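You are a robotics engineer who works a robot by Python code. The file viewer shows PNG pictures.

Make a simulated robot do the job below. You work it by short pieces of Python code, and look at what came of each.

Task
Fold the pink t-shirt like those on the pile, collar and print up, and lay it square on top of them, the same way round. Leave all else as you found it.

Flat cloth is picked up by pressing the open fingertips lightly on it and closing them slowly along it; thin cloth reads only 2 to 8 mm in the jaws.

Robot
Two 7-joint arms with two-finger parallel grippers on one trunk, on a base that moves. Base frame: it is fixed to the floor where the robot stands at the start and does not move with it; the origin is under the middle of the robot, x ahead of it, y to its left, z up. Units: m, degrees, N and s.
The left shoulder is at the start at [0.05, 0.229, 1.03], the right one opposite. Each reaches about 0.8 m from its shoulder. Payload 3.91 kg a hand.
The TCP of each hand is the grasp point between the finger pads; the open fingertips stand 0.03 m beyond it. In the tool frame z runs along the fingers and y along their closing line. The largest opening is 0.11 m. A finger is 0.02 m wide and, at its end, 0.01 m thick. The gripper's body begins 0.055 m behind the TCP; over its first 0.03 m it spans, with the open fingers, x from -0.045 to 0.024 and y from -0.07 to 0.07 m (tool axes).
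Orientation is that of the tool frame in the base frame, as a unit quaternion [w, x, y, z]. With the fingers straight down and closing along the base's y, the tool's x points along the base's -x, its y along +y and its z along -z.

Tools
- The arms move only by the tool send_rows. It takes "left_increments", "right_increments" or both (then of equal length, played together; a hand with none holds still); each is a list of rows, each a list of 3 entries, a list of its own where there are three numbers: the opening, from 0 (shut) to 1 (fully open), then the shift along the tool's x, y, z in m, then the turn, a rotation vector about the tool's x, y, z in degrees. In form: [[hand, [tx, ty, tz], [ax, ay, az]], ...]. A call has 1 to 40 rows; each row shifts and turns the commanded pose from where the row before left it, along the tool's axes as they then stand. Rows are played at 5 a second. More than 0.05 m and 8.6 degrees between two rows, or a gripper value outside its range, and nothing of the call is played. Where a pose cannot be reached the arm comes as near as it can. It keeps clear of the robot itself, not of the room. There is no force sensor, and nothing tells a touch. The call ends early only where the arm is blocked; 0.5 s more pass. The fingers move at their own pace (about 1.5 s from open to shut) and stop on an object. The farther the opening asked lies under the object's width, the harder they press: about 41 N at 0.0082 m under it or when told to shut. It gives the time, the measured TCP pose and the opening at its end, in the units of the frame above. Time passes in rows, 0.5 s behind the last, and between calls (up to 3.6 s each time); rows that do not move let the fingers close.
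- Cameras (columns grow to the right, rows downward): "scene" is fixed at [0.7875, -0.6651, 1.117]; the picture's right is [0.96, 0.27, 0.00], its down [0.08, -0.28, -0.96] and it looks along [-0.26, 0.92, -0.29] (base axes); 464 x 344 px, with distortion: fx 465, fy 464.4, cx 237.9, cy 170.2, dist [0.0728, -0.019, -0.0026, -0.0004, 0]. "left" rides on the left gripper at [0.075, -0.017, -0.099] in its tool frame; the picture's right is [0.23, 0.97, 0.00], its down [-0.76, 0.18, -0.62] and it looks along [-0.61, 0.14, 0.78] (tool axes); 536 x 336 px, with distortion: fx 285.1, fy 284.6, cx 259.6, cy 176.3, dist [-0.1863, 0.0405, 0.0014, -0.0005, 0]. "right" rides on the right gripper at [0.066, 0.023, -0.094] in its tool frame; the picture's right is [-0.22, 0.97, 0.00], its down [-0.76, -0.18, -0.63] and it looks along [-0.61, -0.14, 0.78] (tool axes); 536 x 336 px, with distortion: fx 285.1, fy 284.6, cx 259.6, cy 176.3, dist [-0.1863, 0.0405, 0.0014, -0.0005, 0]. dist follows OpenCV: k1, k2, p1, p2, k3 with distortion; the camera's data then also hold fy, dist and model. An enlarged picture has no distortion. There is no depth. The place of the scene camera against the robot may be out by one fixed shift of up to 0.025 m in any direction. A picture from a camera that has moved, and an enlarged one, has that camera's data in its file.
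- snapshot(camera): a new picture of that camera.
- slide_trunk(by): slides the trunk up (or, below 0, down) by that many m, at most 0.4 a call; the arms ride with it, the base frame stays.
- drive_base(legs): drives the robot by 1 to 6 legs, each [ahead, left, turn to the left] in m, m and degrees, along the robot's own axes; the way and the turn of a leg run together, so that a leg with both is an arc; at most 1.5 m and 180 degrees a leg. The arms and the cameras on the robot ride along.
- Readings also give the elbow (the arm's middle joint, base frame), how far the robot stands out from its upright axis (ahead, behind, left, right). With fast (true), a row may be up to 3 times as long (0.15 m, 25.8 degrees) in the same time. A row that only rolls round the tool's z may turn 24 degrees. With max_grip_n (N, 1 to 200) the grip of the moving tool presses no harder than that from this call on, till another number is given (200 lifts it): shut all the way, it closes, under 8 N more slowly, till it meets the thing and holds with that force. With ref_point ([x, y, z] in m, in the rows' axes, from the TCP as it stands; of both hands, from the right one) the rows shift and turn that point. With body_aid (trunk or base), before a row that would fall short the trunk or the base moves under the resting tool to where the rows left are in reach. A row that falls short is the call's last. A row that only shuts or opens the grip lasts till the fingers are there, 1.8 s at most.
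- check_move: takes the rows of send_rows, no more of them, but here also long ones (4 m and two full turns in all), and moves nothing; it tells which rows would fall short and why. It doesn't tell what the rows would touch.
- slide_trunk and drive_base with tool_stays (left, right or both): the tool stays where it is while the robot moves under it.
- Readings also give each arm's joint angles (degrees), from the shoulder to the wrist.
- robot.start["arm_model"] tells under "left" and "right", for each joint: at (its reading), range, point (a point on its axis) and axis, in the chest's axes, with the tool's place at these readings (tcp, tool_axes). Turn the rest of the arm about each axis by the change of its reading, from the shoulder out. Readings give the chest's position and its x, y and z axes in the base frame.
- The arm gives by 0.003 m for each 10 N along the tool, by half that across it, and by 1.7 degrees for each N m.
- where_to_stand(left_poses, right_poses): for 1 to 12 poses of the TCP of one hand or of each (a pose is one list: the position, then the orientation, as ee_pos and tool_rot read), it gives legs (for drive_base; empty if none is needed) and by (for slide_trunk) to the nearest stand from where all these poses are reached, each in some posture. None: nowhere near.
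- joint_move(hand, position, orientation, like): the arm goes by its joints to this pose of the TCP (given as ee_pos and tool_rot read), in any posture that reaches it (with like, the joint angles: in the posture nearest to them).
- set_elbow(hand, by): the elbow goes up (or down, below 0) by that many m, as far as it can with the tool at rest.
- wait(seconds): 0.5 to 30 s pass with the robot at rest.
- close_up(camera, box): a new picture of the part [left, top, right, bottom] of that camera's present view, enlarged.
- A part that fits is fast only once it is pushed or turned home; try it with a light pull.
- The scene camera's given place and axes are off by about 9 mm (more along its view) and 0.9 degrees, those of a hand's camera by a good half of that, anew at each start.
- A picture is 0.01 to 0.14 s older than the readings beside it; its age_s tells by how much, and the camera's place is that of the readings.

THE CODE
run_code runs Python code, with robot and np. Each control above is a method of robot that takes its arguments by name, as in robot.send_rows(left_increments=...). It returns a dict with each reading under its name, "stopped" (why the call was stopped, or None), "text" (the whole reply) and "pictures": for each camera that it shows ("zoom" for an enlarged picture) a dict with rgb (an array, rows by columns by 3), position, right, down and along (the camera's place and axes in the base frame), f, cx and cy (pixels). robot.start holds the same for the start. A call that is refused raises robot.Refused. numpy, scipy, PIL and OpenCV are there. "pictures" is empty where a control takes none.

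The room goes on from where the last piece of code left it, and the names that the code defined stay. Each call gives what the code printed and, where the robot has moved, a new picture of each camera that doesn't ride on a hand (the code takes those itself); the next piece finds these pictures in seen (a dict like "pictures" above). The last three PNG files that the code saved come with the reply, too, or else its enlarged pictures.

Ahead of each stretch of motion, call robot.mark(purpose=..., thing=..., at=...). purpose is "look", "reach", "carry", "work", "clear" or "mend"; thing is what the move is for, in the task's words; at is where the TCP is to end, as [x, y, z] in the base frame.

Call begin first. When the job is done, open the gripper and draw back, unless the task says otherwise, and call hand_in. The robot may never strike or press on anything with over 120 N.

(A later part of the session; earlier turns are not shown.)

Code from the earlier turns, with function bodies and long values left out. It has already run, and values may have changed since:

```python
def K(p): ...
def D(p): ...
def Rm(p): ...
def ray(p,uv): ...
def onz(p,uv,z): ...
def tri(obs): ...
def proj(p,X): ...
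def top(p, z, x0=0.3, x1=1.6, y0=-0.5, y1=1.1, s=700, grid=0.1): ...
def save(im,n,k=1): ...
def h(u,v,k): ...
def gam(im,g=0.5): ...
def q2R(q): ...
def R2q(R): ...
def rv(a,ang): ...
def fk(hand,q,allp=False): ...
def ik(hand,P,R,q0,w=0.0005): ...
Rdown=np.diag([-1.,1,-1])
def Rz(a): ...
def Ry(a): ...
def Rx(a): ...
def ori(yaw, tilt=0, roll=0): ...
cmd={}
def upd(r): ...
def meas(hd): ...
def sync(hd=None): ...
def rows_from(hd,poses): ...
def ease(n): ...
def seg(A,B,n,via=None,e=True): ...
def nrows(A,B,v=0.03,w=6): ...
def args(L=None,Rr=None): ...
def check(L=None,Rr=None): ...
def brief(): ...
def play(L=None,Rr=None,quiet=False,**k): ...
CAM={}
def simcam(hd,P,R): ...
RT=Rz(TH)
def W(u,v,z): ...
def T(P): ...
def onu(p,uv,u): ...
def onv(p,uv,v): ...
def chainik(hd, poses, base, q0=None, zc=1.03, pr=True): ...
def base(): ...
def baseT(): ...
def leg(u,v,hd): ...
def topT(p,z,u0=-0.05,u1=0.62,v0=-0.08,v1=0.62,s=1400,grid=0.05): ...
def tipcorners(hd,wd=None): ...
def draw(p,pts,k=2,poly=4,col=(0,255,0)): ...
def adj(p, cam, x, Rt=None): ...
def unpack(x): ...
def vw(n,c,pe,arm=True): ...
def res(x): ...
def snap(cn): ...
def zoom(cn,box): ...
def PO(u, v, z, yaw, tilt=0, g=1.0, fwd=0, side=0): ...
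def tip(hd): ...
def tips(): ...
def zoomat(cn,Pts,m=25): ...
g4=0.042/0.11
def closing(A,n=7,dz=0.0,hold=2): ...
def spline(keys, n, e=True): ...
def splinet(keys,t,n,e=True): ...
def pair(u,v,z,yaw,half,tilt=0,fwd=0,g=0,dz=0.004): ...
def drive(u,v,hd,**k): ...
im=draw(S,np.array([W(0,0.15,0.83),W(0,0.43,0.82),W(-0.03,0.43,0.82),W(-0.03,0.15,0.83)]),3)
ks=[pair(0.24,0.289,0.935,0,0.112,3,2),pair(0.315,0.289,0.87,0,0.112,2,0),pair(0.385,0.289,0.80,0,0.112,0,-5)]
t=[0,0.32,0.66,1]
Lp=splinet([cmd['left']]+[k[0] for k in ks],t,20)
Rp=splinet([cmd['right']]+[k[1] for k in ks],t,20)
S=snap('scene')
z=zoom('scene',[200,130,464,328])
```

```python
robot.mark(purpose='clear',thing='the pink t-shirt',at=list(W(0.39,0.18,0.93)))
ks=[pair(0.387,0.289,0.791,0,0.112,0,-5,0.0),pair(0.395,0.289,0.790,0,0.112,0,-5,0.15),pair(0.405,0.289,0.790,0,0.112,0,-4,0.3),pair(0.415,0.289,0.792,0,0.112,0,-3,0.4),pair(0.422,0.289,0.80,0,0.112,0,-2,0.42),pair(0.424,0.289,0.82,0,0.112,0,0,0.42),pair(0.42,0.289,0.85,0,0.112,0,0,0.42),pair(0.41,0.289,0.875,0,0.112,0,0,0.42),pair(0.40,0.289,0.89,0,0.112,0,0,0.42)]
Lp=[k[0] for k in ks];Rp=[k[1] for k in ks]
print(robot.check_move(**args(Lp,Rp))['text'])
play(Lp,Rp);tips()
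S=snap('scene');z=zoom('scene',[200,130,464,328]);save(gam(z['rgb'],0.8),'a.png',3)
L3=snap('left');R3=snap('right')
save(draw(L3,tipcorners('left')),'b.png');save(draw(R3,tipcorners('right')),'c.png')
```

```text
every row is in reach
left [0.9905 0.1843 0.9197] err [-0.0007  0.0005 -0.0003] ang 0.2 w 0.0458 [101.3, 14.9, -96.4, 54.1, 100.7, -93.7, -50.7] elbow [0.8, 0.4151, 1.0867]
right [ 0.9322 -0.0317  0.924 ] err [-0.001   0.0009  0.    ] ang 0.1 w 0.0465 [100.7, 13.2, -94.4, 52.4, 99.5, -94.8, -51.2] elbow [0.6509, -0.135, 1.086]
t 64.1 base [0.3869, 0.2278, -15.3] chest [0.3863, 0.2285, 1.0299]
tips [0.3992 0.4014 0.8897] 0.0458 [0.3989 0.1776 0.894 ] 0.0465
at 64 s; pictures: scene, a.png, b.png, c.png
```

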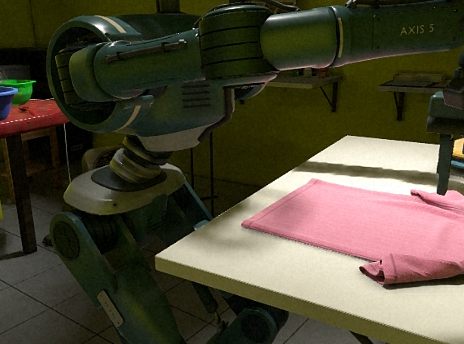

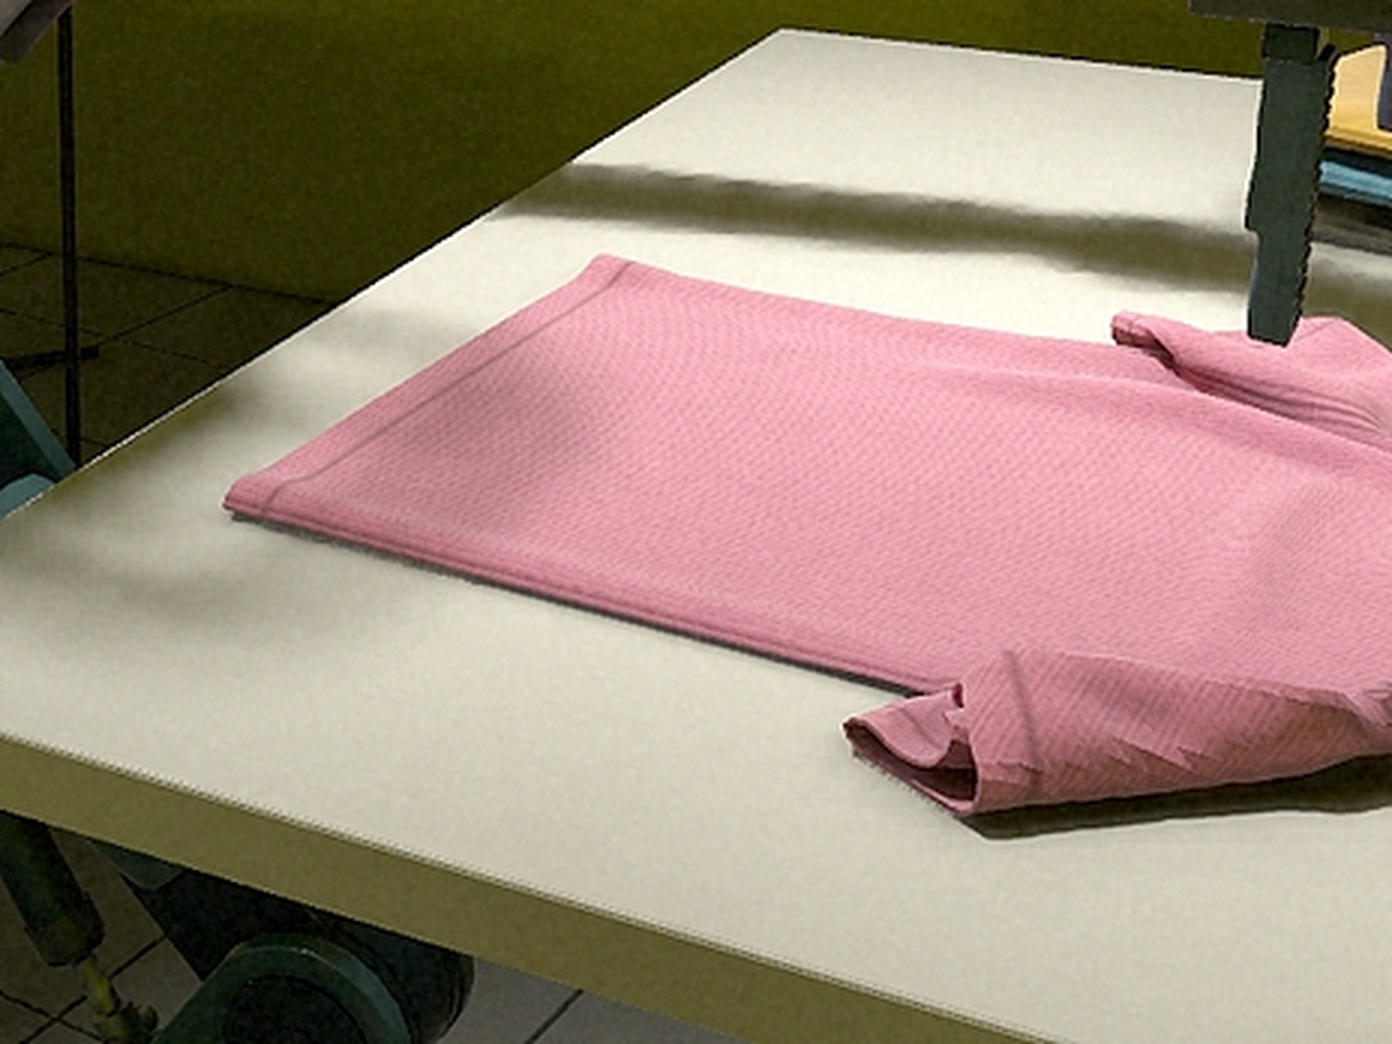

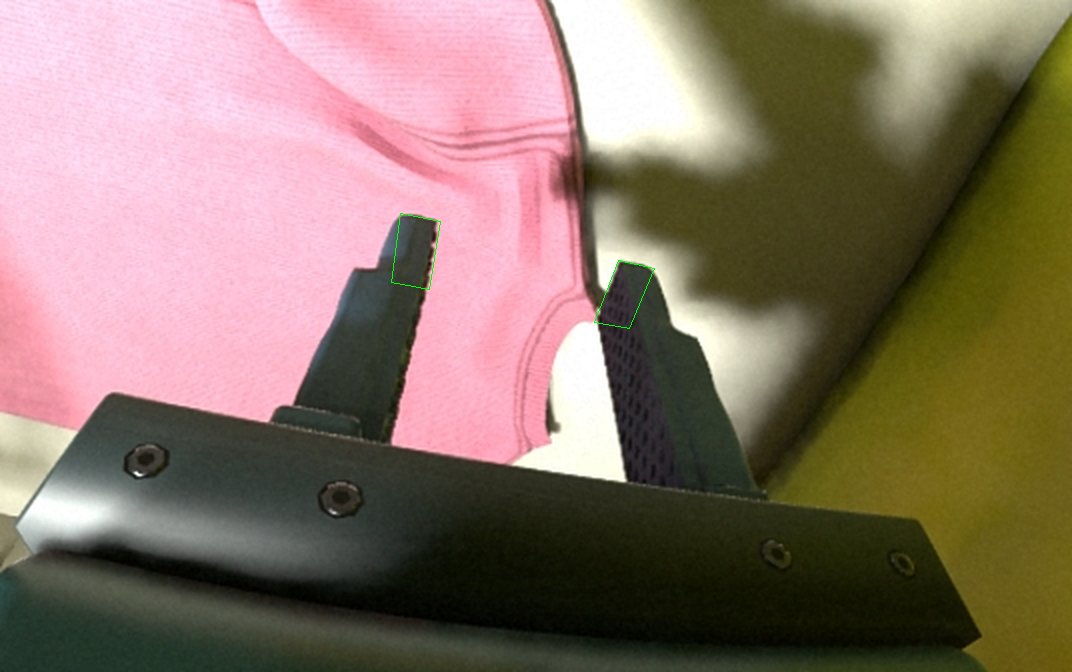

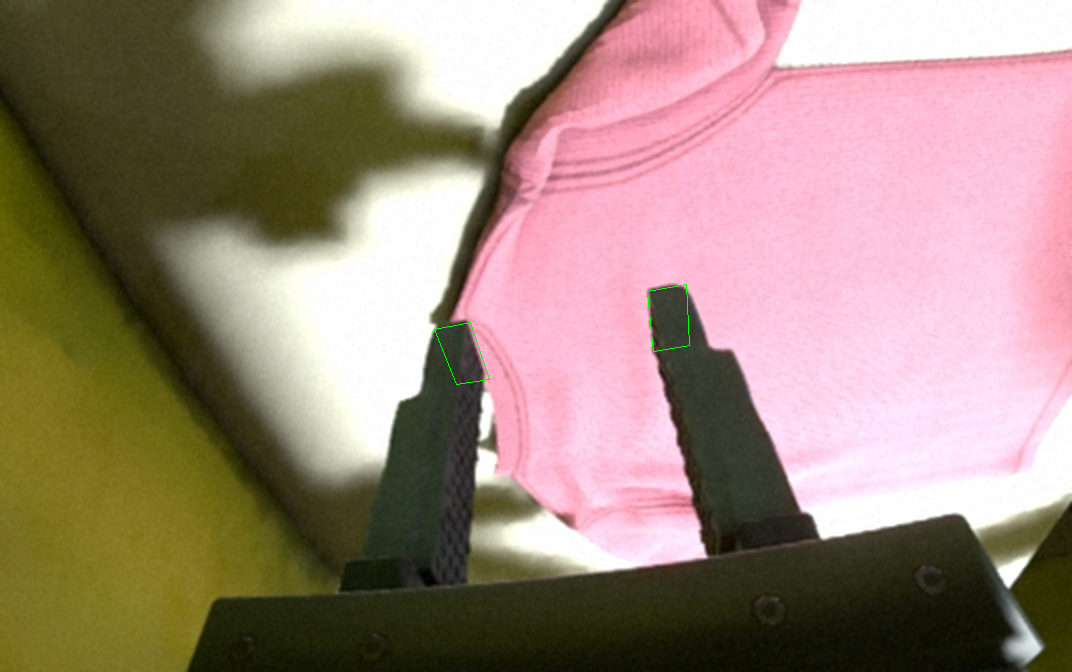

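```python
save(topT(L3,0.783,-0.02,0.56,0.0,0.6,1600),'a.png');save(topT(R3,0.783,-0.02,0.56,0.0,0.6,1600),'b.png');save(topT(z,0.783,-0.02,0.56,0.0,0.6,1600),'c.png')
for hd,p in [('left',L3),('right',R3)]:
    P,R=meas(hd);print(R.T@(p['position']-P),CAM[hd][0])
```

```text
[ 0.0728 -0.0179 -0.0977] [ 0.0747 -0.0173 -0.0989]
[ 0.0908  0.009  -0.0928] [ 0.0668  0.0224 -0.094 ]
at 64 s; pictures: a.png, b.png, c.png
```

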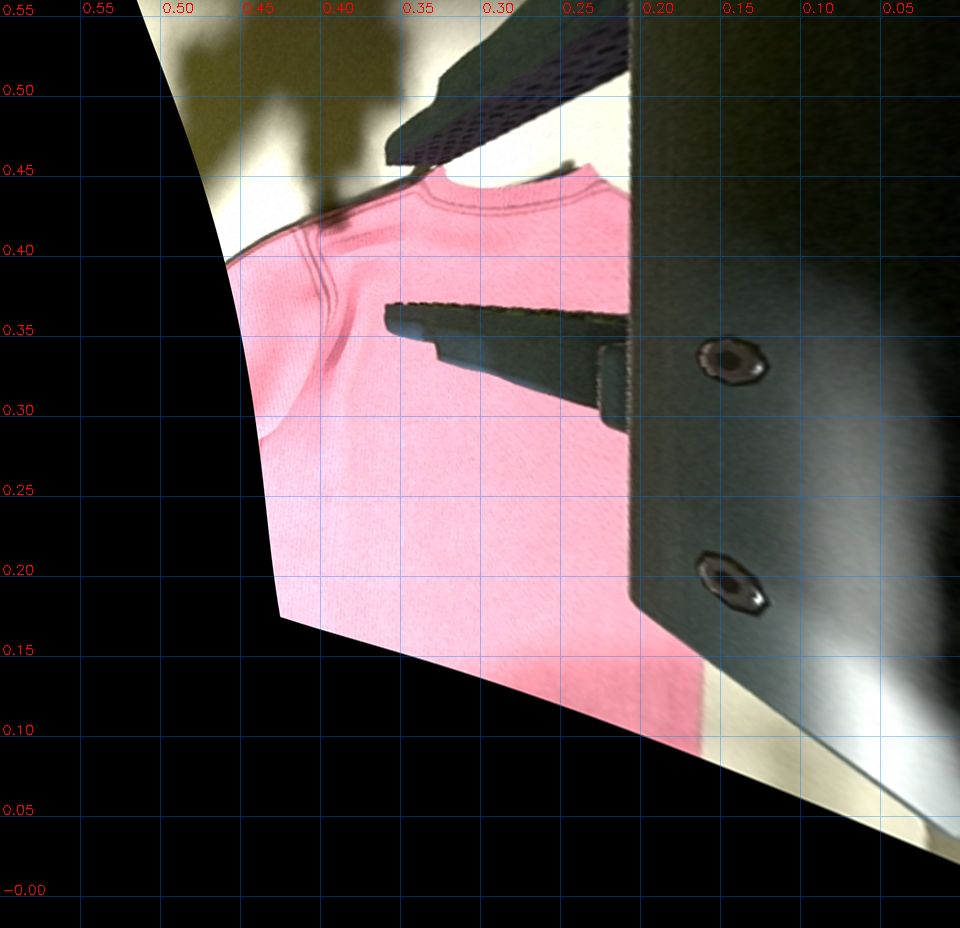

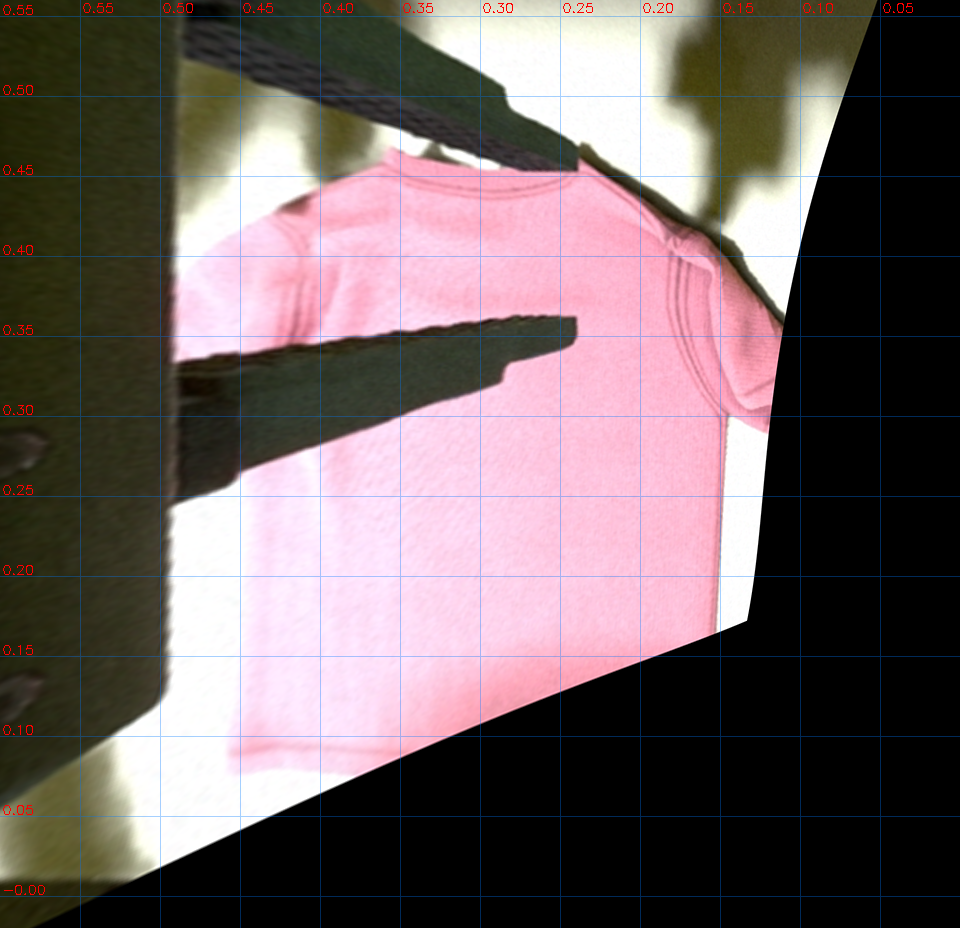

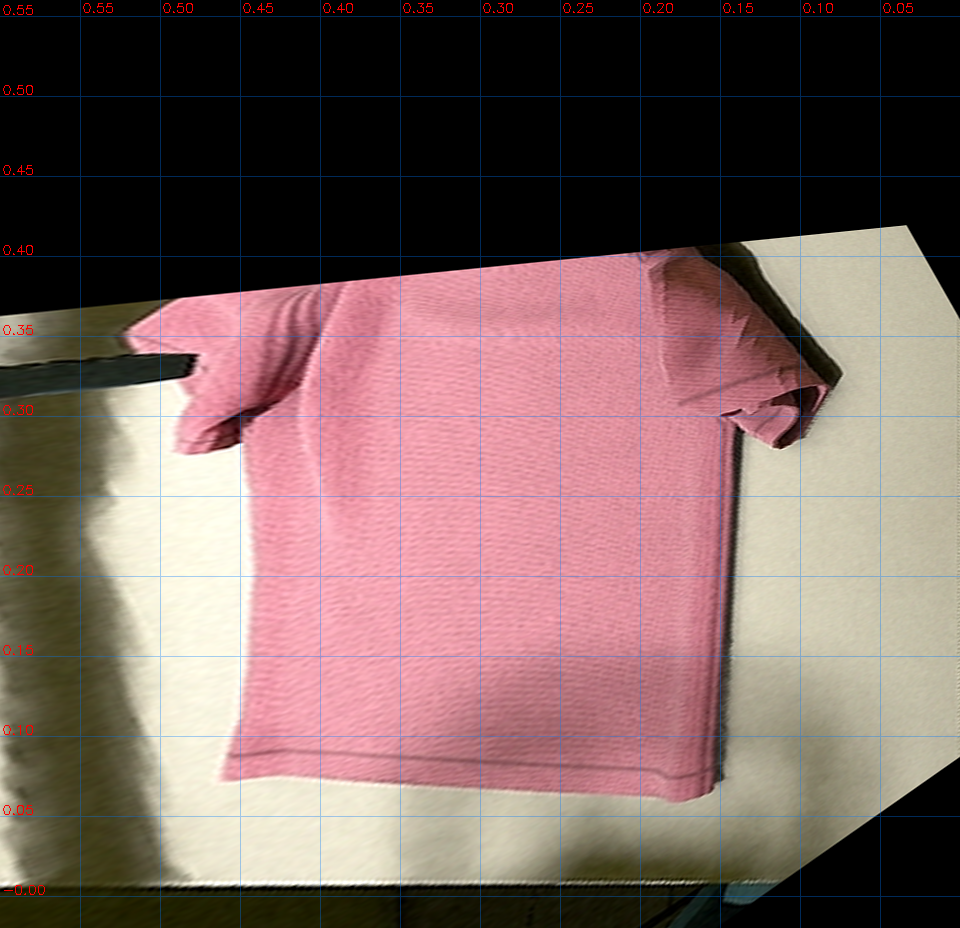

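```python
def PF(u,v,z,yaw,tilt=0,roll=0,g=1.0):
    # yaw about z; roll>0: fingers point to the left (+v) of the yaw direction; tilt>0: fingers point ahead
    R=RT@Rz(yaw)@Rx(roll)@Ry(-tilt)@Rdown;return [W(u,v,z)-R[:,2]*0.03,R,g]
print(PF(0,0,0,0,0,30)[1][:,2]@RT)
def toT(ps): return [(T(p[0]),RT.T@p[1]) for p in ps]
g3=0.036/0.11
LA=PF(0.315,0.49,0.85,22,0,0,g4);RA=PF(0.095,0.438,0.85,-2,0,0,g3)
lk=[LA,PF(0.315,0.49,0.78,22,0,0),PF(0.315,0.40,0.885,0,5,10),PF(0.315,0.275,0.80,-22,10,20)]
rk=[RA,PF(0.095,0.438,0.785,-2,0,0),PF(0.095,0.405,0.825,-2,0,25),PF(0.095,0.365,0.80,-2,0,50)]
_=chainik('left',toT(lk),baseT());_=chainik('right',toT(rk),baseT())
Lp=seg(cmd['left'],LA,18);Rp=seg(cmd['right'],RA,18,via=W(0.13,0.2,0.92))
check(Lp+lk[1:],Rp+rk[1:])
```

```text
[-0.     0.5   -0.866]
left [0.315 0.49  0.88 ] e 0.000 0.0 [ 106.   40. -106.   90.  102.  -85.   70.] elbow [0.1  0.7  1.09] wrist [0.31 0.49 1.07]
left [0.315 0.49  0.81 ] e 0.000 0.0 [  99.   39. -109.   90.   97.  -77.   71.] elbow [0.11 0.7  1.06] wrist [0.31 0.49 1.  ]
left [0.312 0.395 0.914] e 0.000 0.0 [ 109.   23. -105.   87.   99.  -91.   61.] elbow [0.14 0.62 1.12] wrist [0.3  0.36 1.1 ]
left [0.306 0.268 0.828] e 0.000 0.0 [ 102.   -0. -110.   80.   86.  -83.   56.] elbow [0.16 0.49 1.09] wrist [0.25 0.22 1.  ]
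right [0.095 0.438 0.88 ] e 0.000 0.0 [112. -13. -99.  92. 111. -76. 103.] elbow [0.13 0.15 1.14] wrist [0.1  0.44 1.07]
right [0.095 0.438 0.815] e 0.000 0.0 [ 106.  -16. -106.   92.  106.  -69.  105.] elbow [0.14 0.16 1.11] wrist [0.1  0.44 1.01]
right [0.095 0.392 0.852] e 0.000 0.0 [ 105.    9. -103.  118.   88.  -51.  113.] elbow [0.15 0.03 1.1 ] wrist [0.09 0.31 1.02]
right [0.094 0.342 0.819] e 0.000 0.0 [  84.   33. -104.  132.   57.  -32.  112.] elbow [ 0.12 -0.1   1.  ] wrist [0.09 0.2  0.94]
left_increments 21 max step 0.15406004267438014 25.77652114614472
right_increments 21 max step 0.06499999999999996 25.0
every row is in reach
at 64 s; pictures: scene
```

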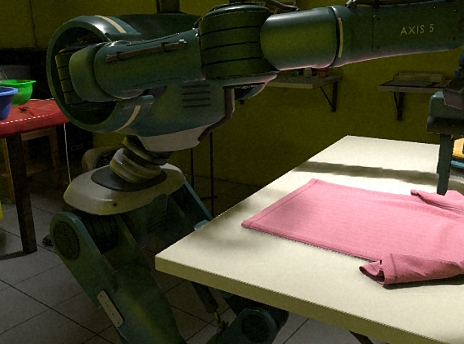

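```python
robot.mark(purpose='reach',thing='the left sleeve and hem corner of the pink t-shirt',at=list(LA[0]))
play(Lp,Rp);tips()
L4=snap('left');R4=snap('right')
save(draw(L4,tipcorners('left')),'a.png');save(draw(R4,tipcorners('right')),'b.png')
a=topT(L4,0.785,0.2,0.48,0.36,0.6,2400,0.02);b=topT(R4,0.785,0.0,0.28,0.32,0.56,2400,0.02)
save(np.hstack([a[:670],b[:670]]),'c.png')
```

```text
left [0.9311 0.2927 0.88  ] err [-0.001   0.0009  0.    ] ang 0.3 w 0.043 [105.2, 40.2, -104.6, 89.9, 101.4, -85.4, 70.1] elbow [0.7769, 0.5509, 1.0889]
right [0.7049 0.3001 0.8794] err [-0.0012  0.0016 -0.0006] ang 0.2 w 0.0367 [108.4, -13.2, -96.5, 91.9, 107.7, -79.2, 104.2] elbow [0.6697, 0.006, 1.12]
t 68.0 base [0.3869, 0.2278, -15.3] chest [0.3863, 0.2284, 1.0288]
tips [0.3139 0.4907 0.85  ] 0.043 [0.0935 0.4392 0.8494] 0.0367
at 68 s; pictures: scene, a.png, b.png, c.png
```

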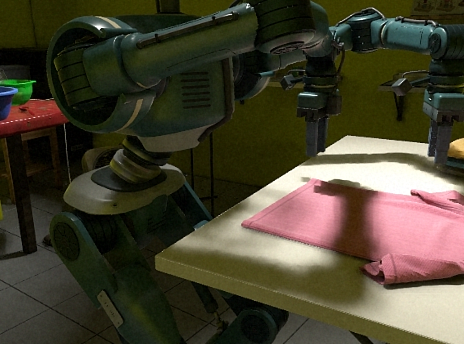

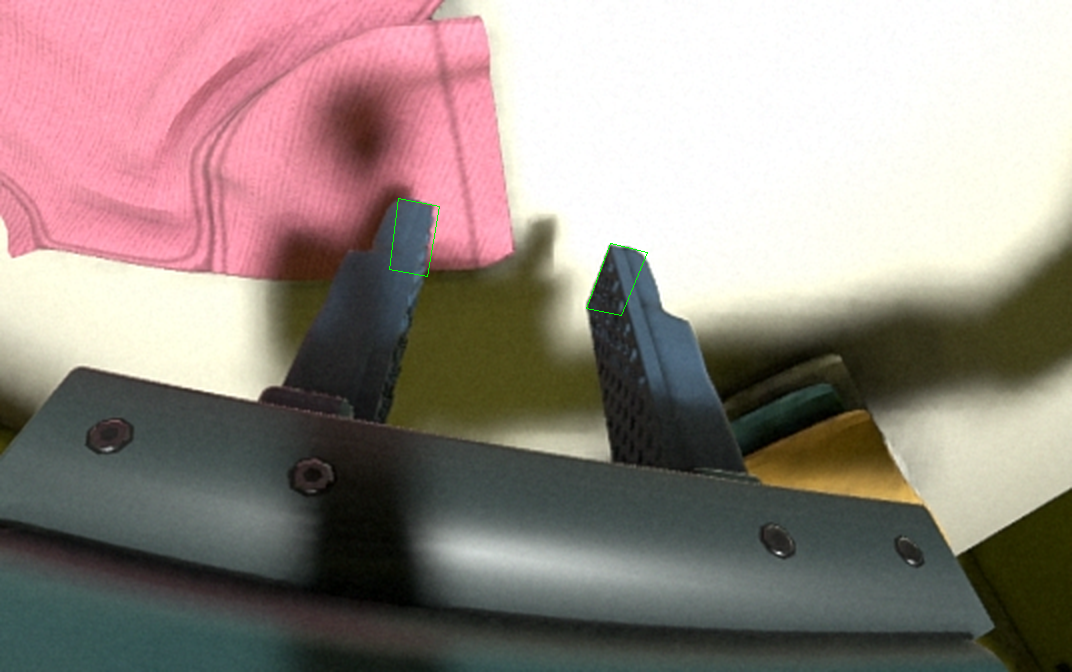

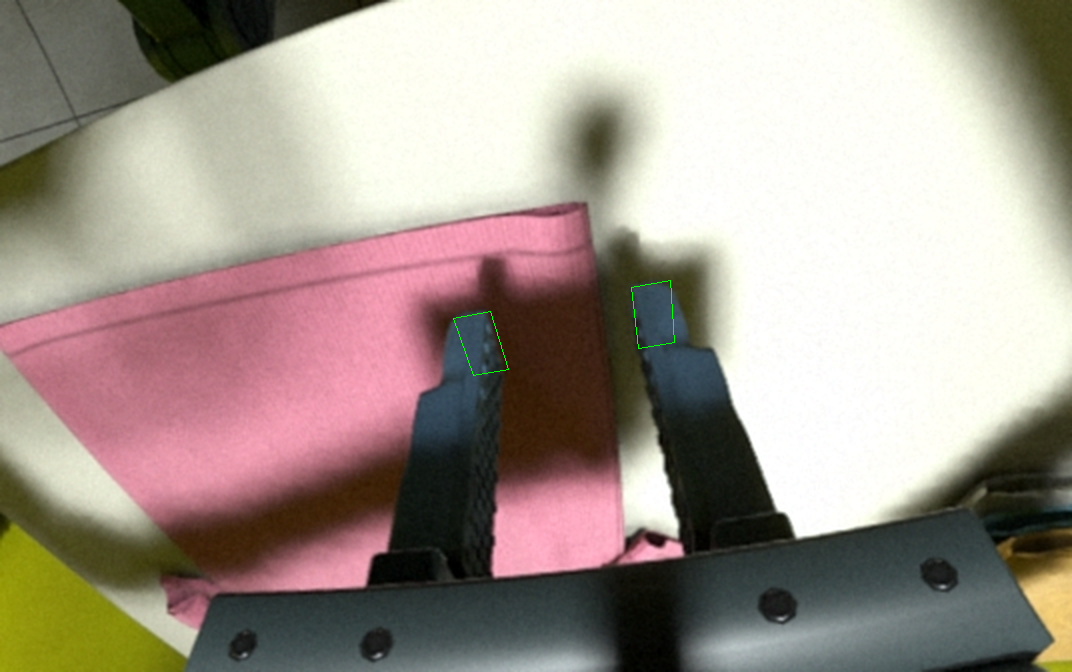

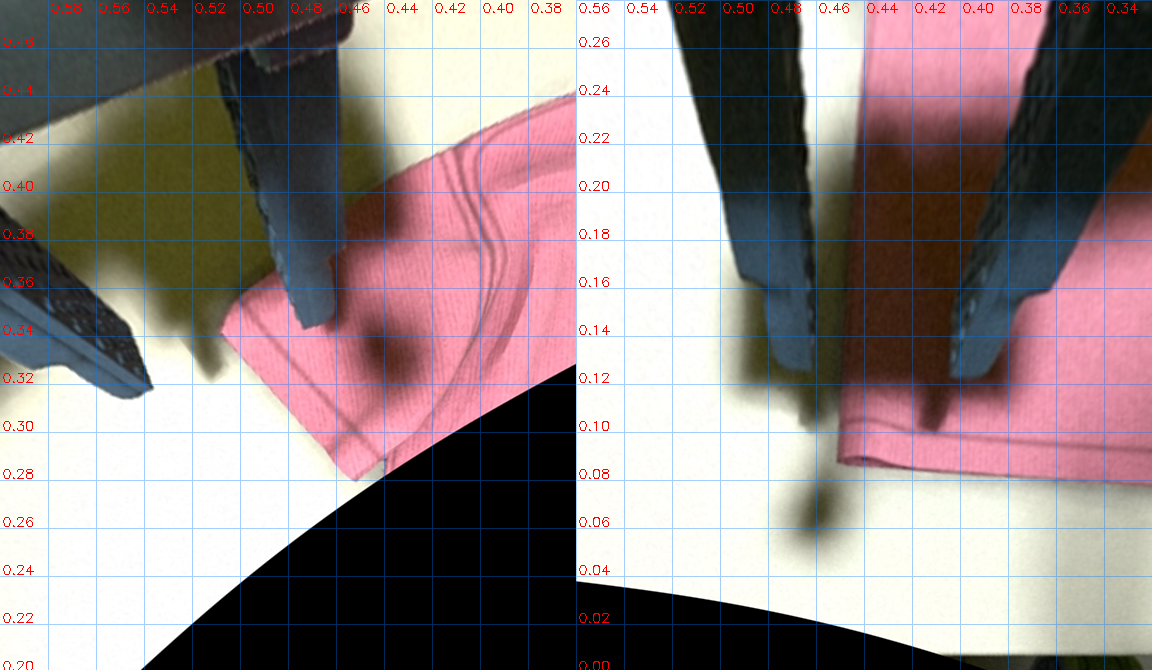

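```python
LA=PF(0.333,0.4745,0.778,41,0,0,0.04/0.11);RA=PF(0.104,0.4345,0.781,-2,0,0,g3)
def descend(hd,A,n=8):
    return seg(cmd[hd],A,n,via=A[0]+[0,0,(cmd[hd][0][2]-A[0][2])*0.55])
robot.mark(purpose='reach',thing='the left sleeve and hem corner of the pink t-shirt',at=list(LA[0]))
play(descend('left',LA),descend('right',RA));tips()
save(draw(snap('left'),tipcorners('left')),'a.png');save(draw(snap('right'),tipcorners('right')),'b.png')
```

```text
left [0.9447 0.2726 0.8092] err [-0.0008  0.0005  0.0012] ang 0.0 w 0.0399 [98.2, 35.1, -108.3, 84.1, 98.3, -77.3, 88.4] elbow [0.7922, 0.523, 1.062]
right [0.713  0.2936 0.8142] err [-0.0009  0.0008  0.0032] ang 0.4 w 0.0367 [102.3, -14.1, -104.2, 91.6, 101.8, -73.1, 104.2] elbow [0.679, 0.0091, 1.089]
t 70.1 base [0.3869, 0.2277, -15.3] chest [0.3857, 0.2284, 1.0305]
tips [0.3321 0.4747 0.7792] 0.0399 [0.103  0.435  0.7842] 0.0367
at 70 s; pictures: scene, a.png, b.png
```

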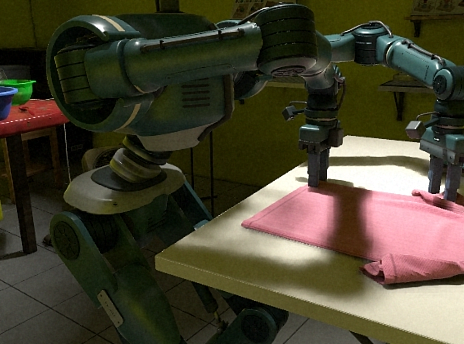

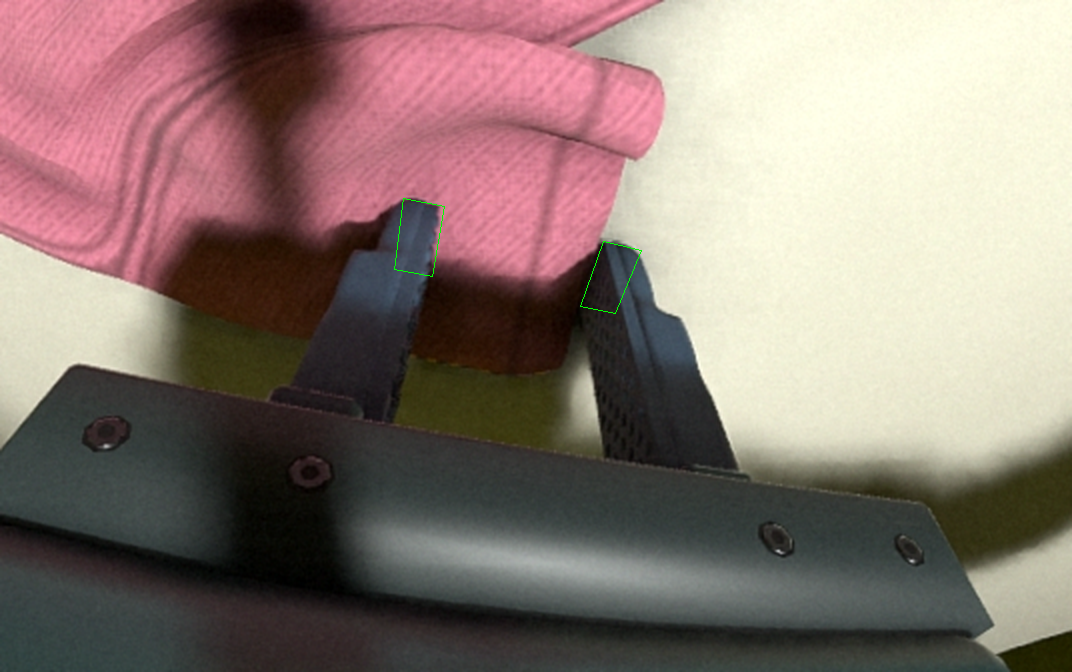

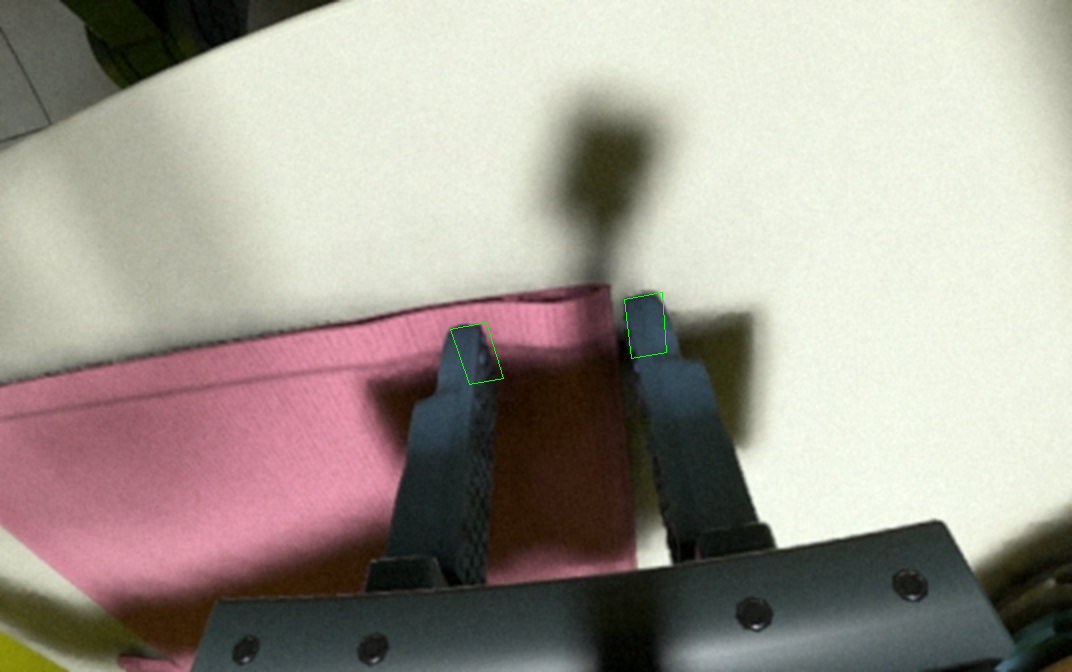

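```python
robot.mark(purpose='work',thing='pinch the left side of the pink t-shirt',at=list(LA[0]))
play(closing(cmd['left'],6,0.0,1),closing(cmd['right'],6,0.0015,1));tips()
save(snap('left')['rgb'],'a.png',2);save(snap('right')['rgb'],'b.png',2)
z=zoom('scene',[200,130,464,328]);save(topT(z,0.783,-0.02,0.46,0.0,0.6,1600),'c.png')
```

```text
left [0.9447 0.2723 0.8093] err [-0.0008  0.0002  0.0013] ang 0.3 w 0.0038 [98.2, 35.1, -108.2, 84.3, 98.2, -77.3, 88.7] elbow [0.7922, 0.523, 1.062]
right [0.7133 0.2935 0.8143] err [-0.0006  0.0007  0.0018] ang 0.2 w 0.0059 [102.2, -14.0, -104.1, 91.5, 102.0, -73.2, 103.8] elbow [0.6791, 0.008, 1.0881]
t 77.6 base [0.3869, 0.2277, -15.3] chest [0.3859, 0.2283, 1.0302]
tips [0.3323 0.4744 0.7793] 0.0038 [0.1032 0.4349 0.7843] 0.0059
at 78 s; pictures: scene, a.png, b.png, c.png
```

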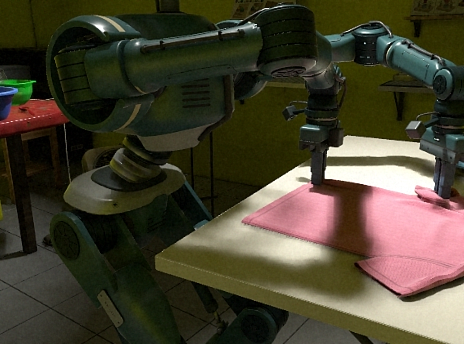

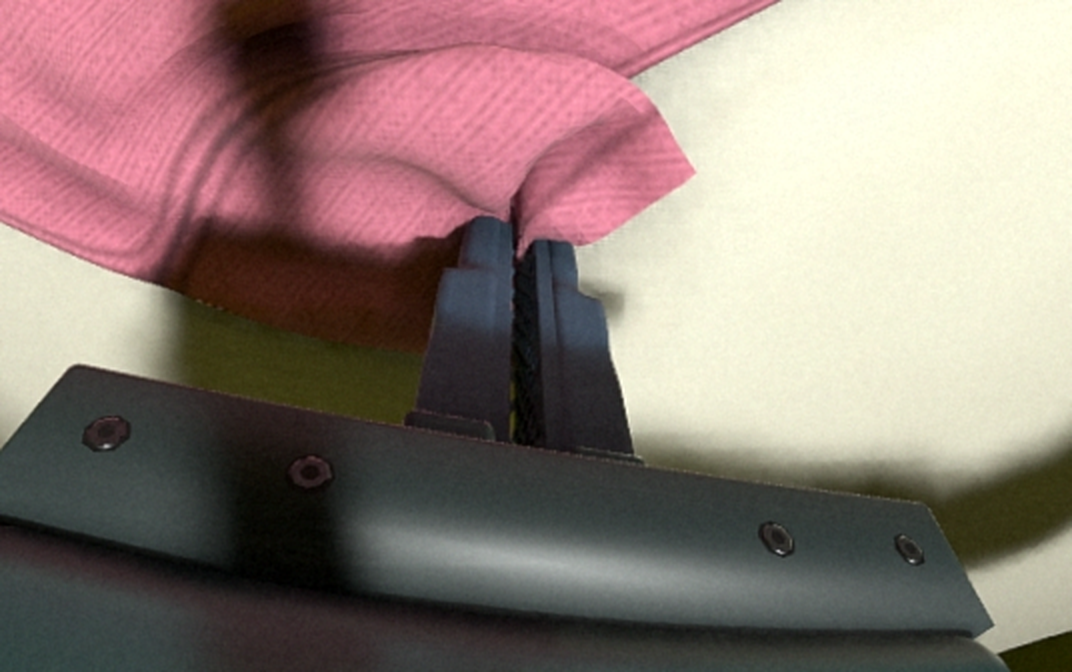

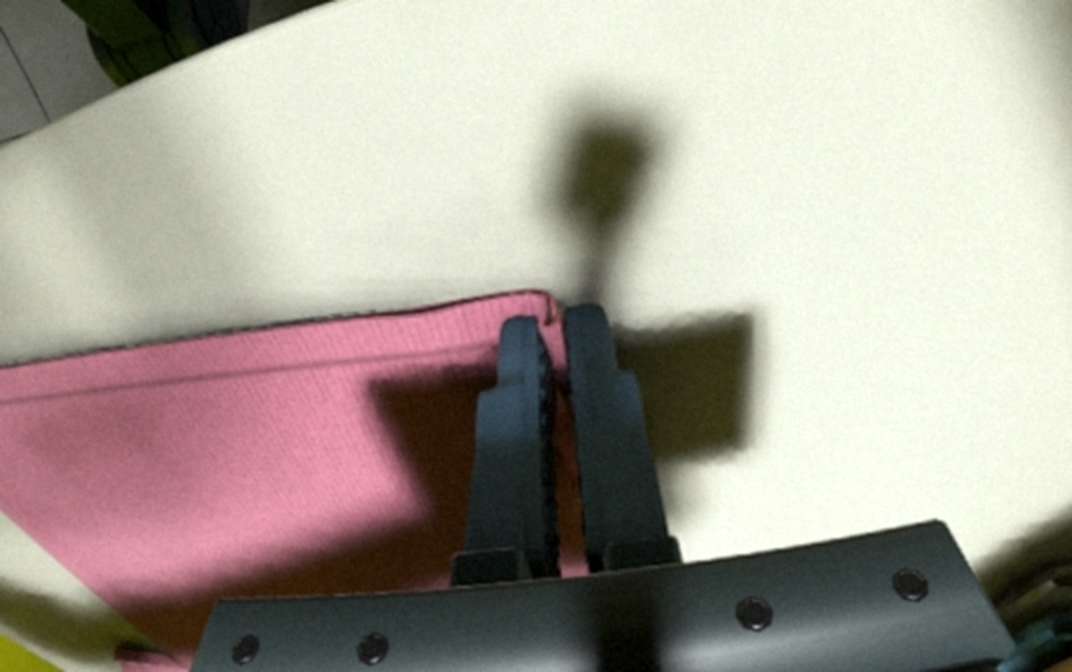

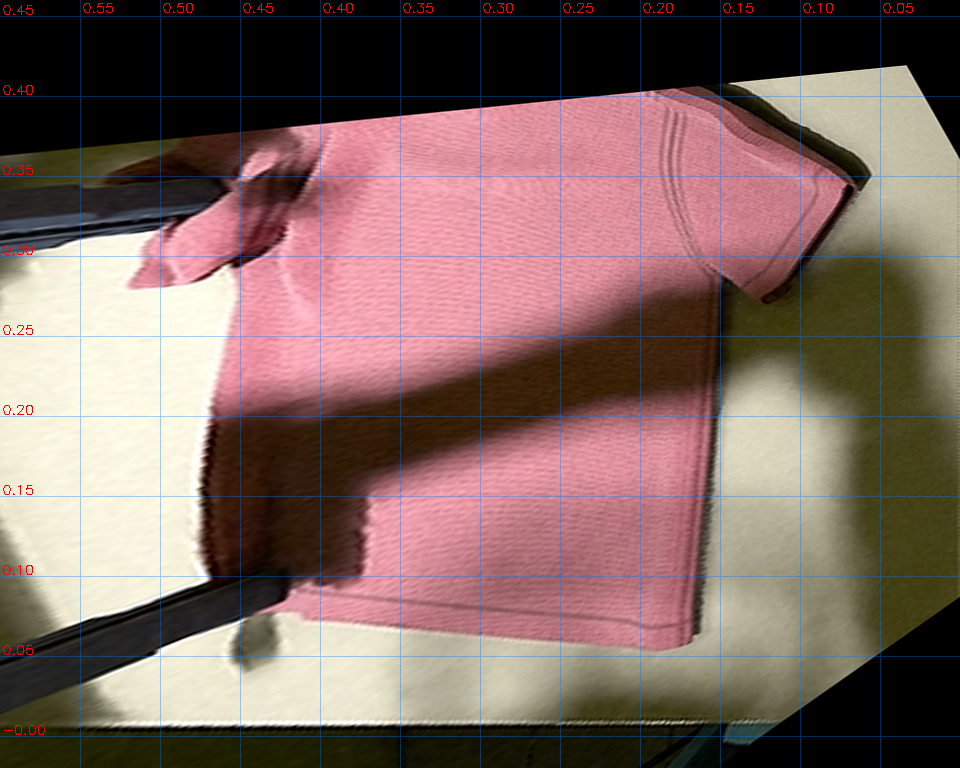

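```python
lk=[cmd['left'],PF(0.333,0.452,0.835,32,20,5,0),PF(0.334,0.392,0.868,0,33,8,0),PF(0.333,0.325,0.848,-26,20,20,0),PF(0.332,0.281,0.803,-35,3,30,0)]
rk=[cmd['right'],PF(0.103,0.429,0.808,-3,0,8,0),PF(0.102,0.408,0.824,-3,0,22,0),PF(0.100,0.385,0.820,-3,0,38,0),PF(0.099,0.368,0.805,-3,0,52,0)]
t=[0,.25,.5,.75,1]
Lp=splinet(lk,t,20);Rp=splinet(rk,t,20)
r=robot.check_move(**args(Lp,Rp));print(r['text'])
if 'every row' in r['text']:
    robot.mark(purpose='work',thing='fold the left side of the pink t-shirt',at=list(Lp[-1][0]))
    play(Lp,Rp);tips()
    save(snap('left')['rgb'],'a.png',2);save(snap('right')['rgb'],'b.png',2)
    z=zoom('scene',[200,130,464,328]);save(gam(z['rgb'],0.75),'c.png',3)
```

```text
every row is in reach
Traceback (most recent call last):
  File "code36", line 9, in <module>
    play(Lp,Rp);tips()
    ~~~~^^^^^^^
  File "code6", line 45, in play
    r=robot.send_rows(**args(L,Rr),**k);upd(r)
Refused: row 8 steps farther than a row can; nothing moved
at 78 s; pictures: scene
```

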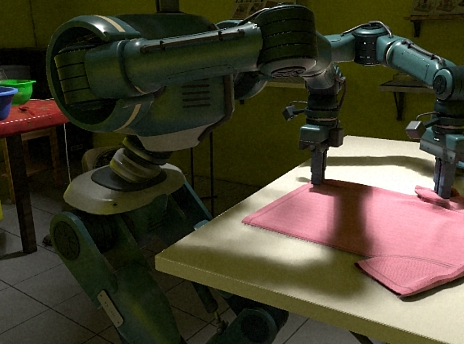

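```python
Lp=splinet(lk,t,24,False);Rp=splinet(rk,t,24,False)
print(max(np.linalg.norm(x[2]) for x in rows_from('left',Lp)))
robot.mark(purpose='work',thing='fold the left side of the pink t-shirt',at=list(Lp[-1][0]))
play(Lp,Rp);tips()
save(snap('left')['rgb'],'a.png',2);save(snap('right')['rgb'],'b.png',2)
z=zoom('scene',[200,130,464,328]);save(gam(z['rgb'],0.75),'c.png',3)
```

```text
5.98970202004467
left [0.8816 0.0783 0.8289] err [-0.0003  0.0012 -0.    ] ang 0.3 w 0.0035 [102.6, -6.0, -114.5, 72.5, 85.7, -87.3, 41.7] elbow [0.7718, 0.3079, 1.089]
right [0.6833 0.2083 0.8231] err [-0.0013  0.0009 -0.0004] ang 0.3 w 0.0032 [84.6, 33.3, -105.0, 131.3, 54.8, -30.1, 115.2] elbow [0.592, -0.2249, 0.9999]
t 82.9 base [0.3869, 0.2278, -15.3] chest [0.3864, 0.2285, 1.0304]
tips [0.3312 0.2821 0.8029] 0.0035 [0.0974 0.3685 0.8046] 0.0032
at 83 s; pictures: scene, a.png, b.png, c.png
```

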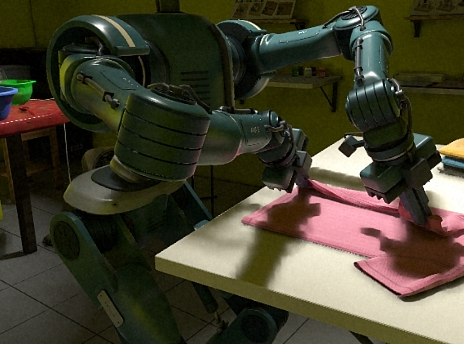

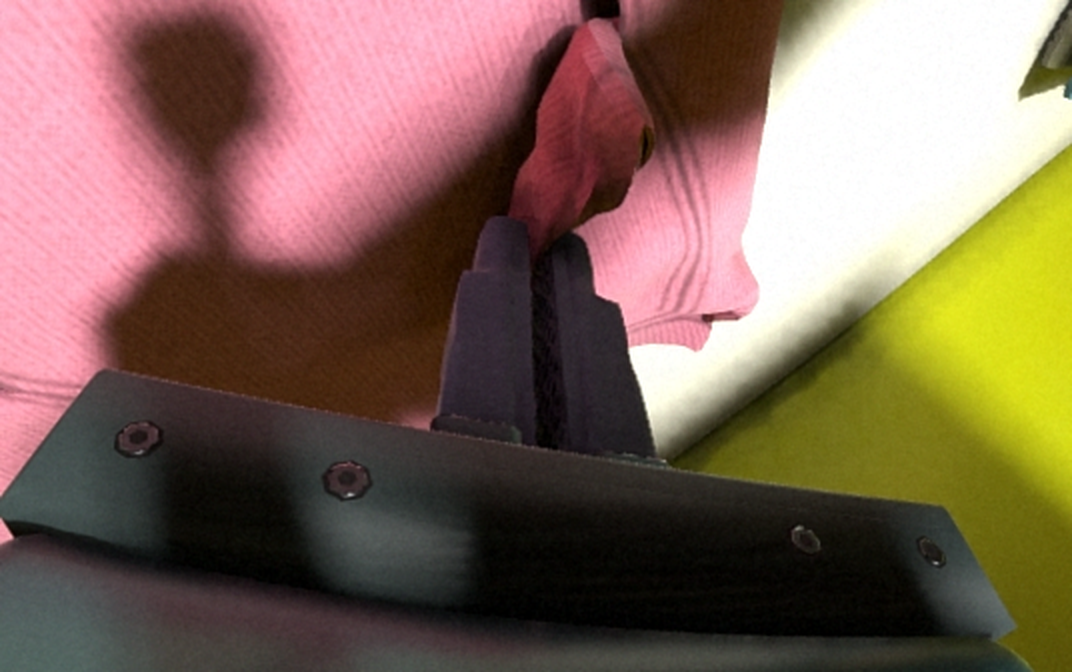

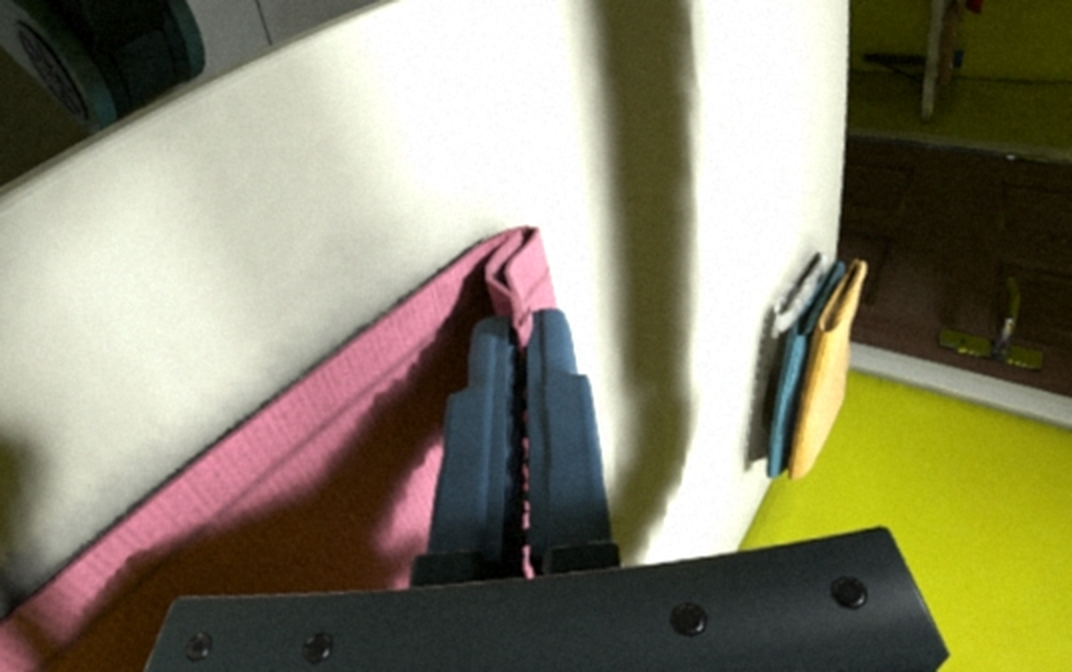

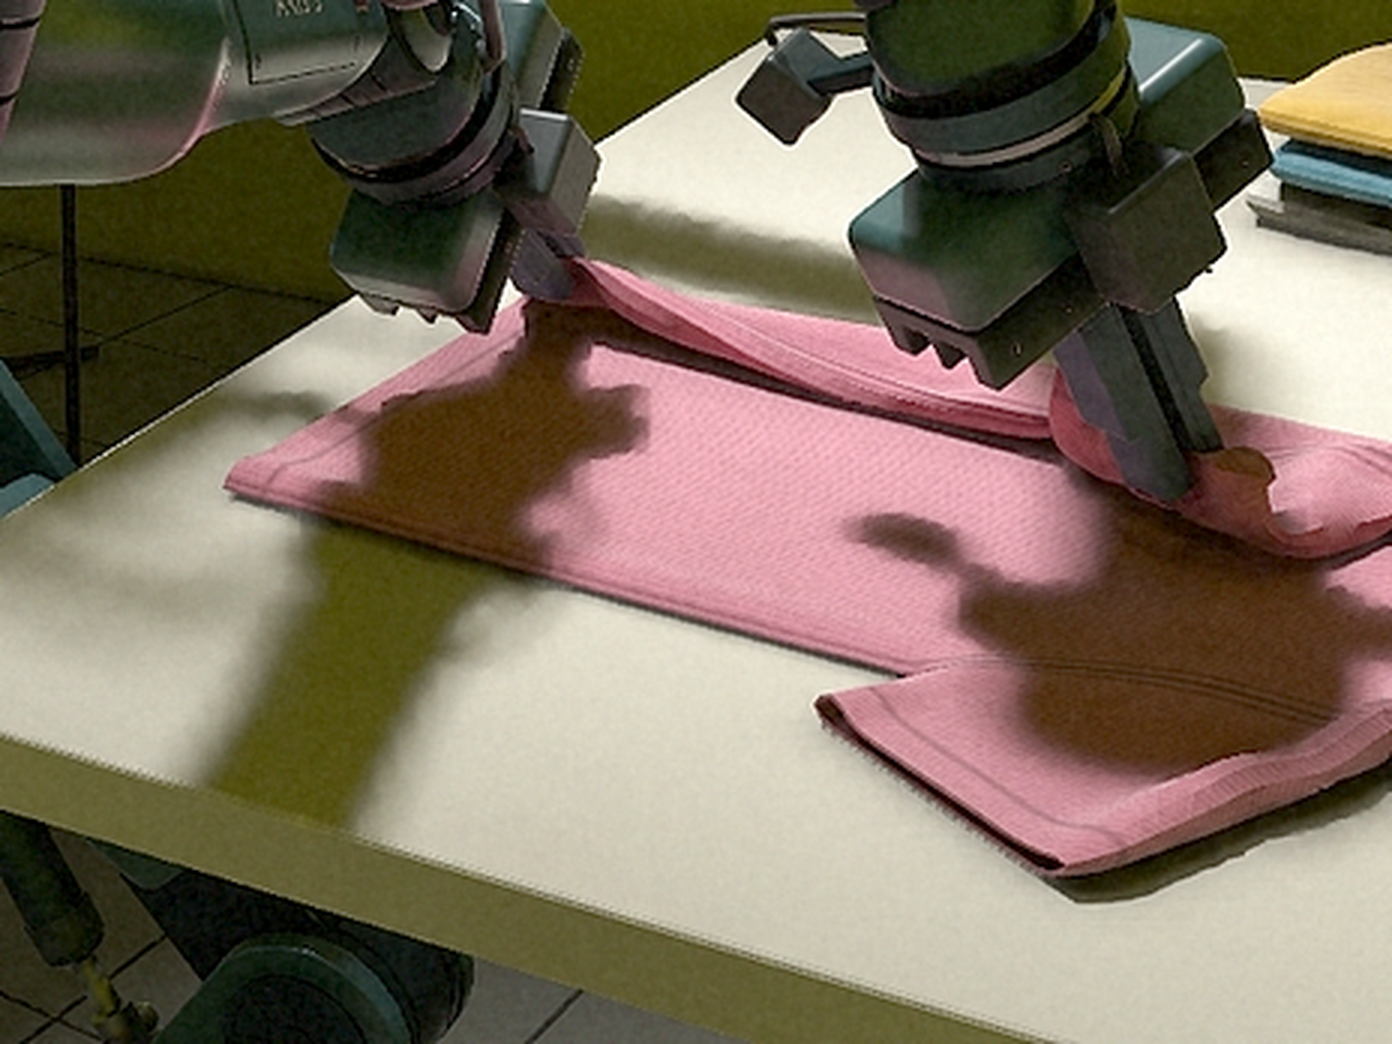

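```python
L5=snap('left');R5=snap('right')
save(topT(L5,0.788,0.1,0.52,0.14,0.5,2200,0.02),'a.png');save(topT(R5,0.783,0.0,0.3,0.24,0.5,2600,0.02),'b.png');save(topT(z,0.785,-0.02,0.46,0.0,0.5,1800),'c.png')
```

```text
at 83 s; pictures: a.png, b.png, c.png
```

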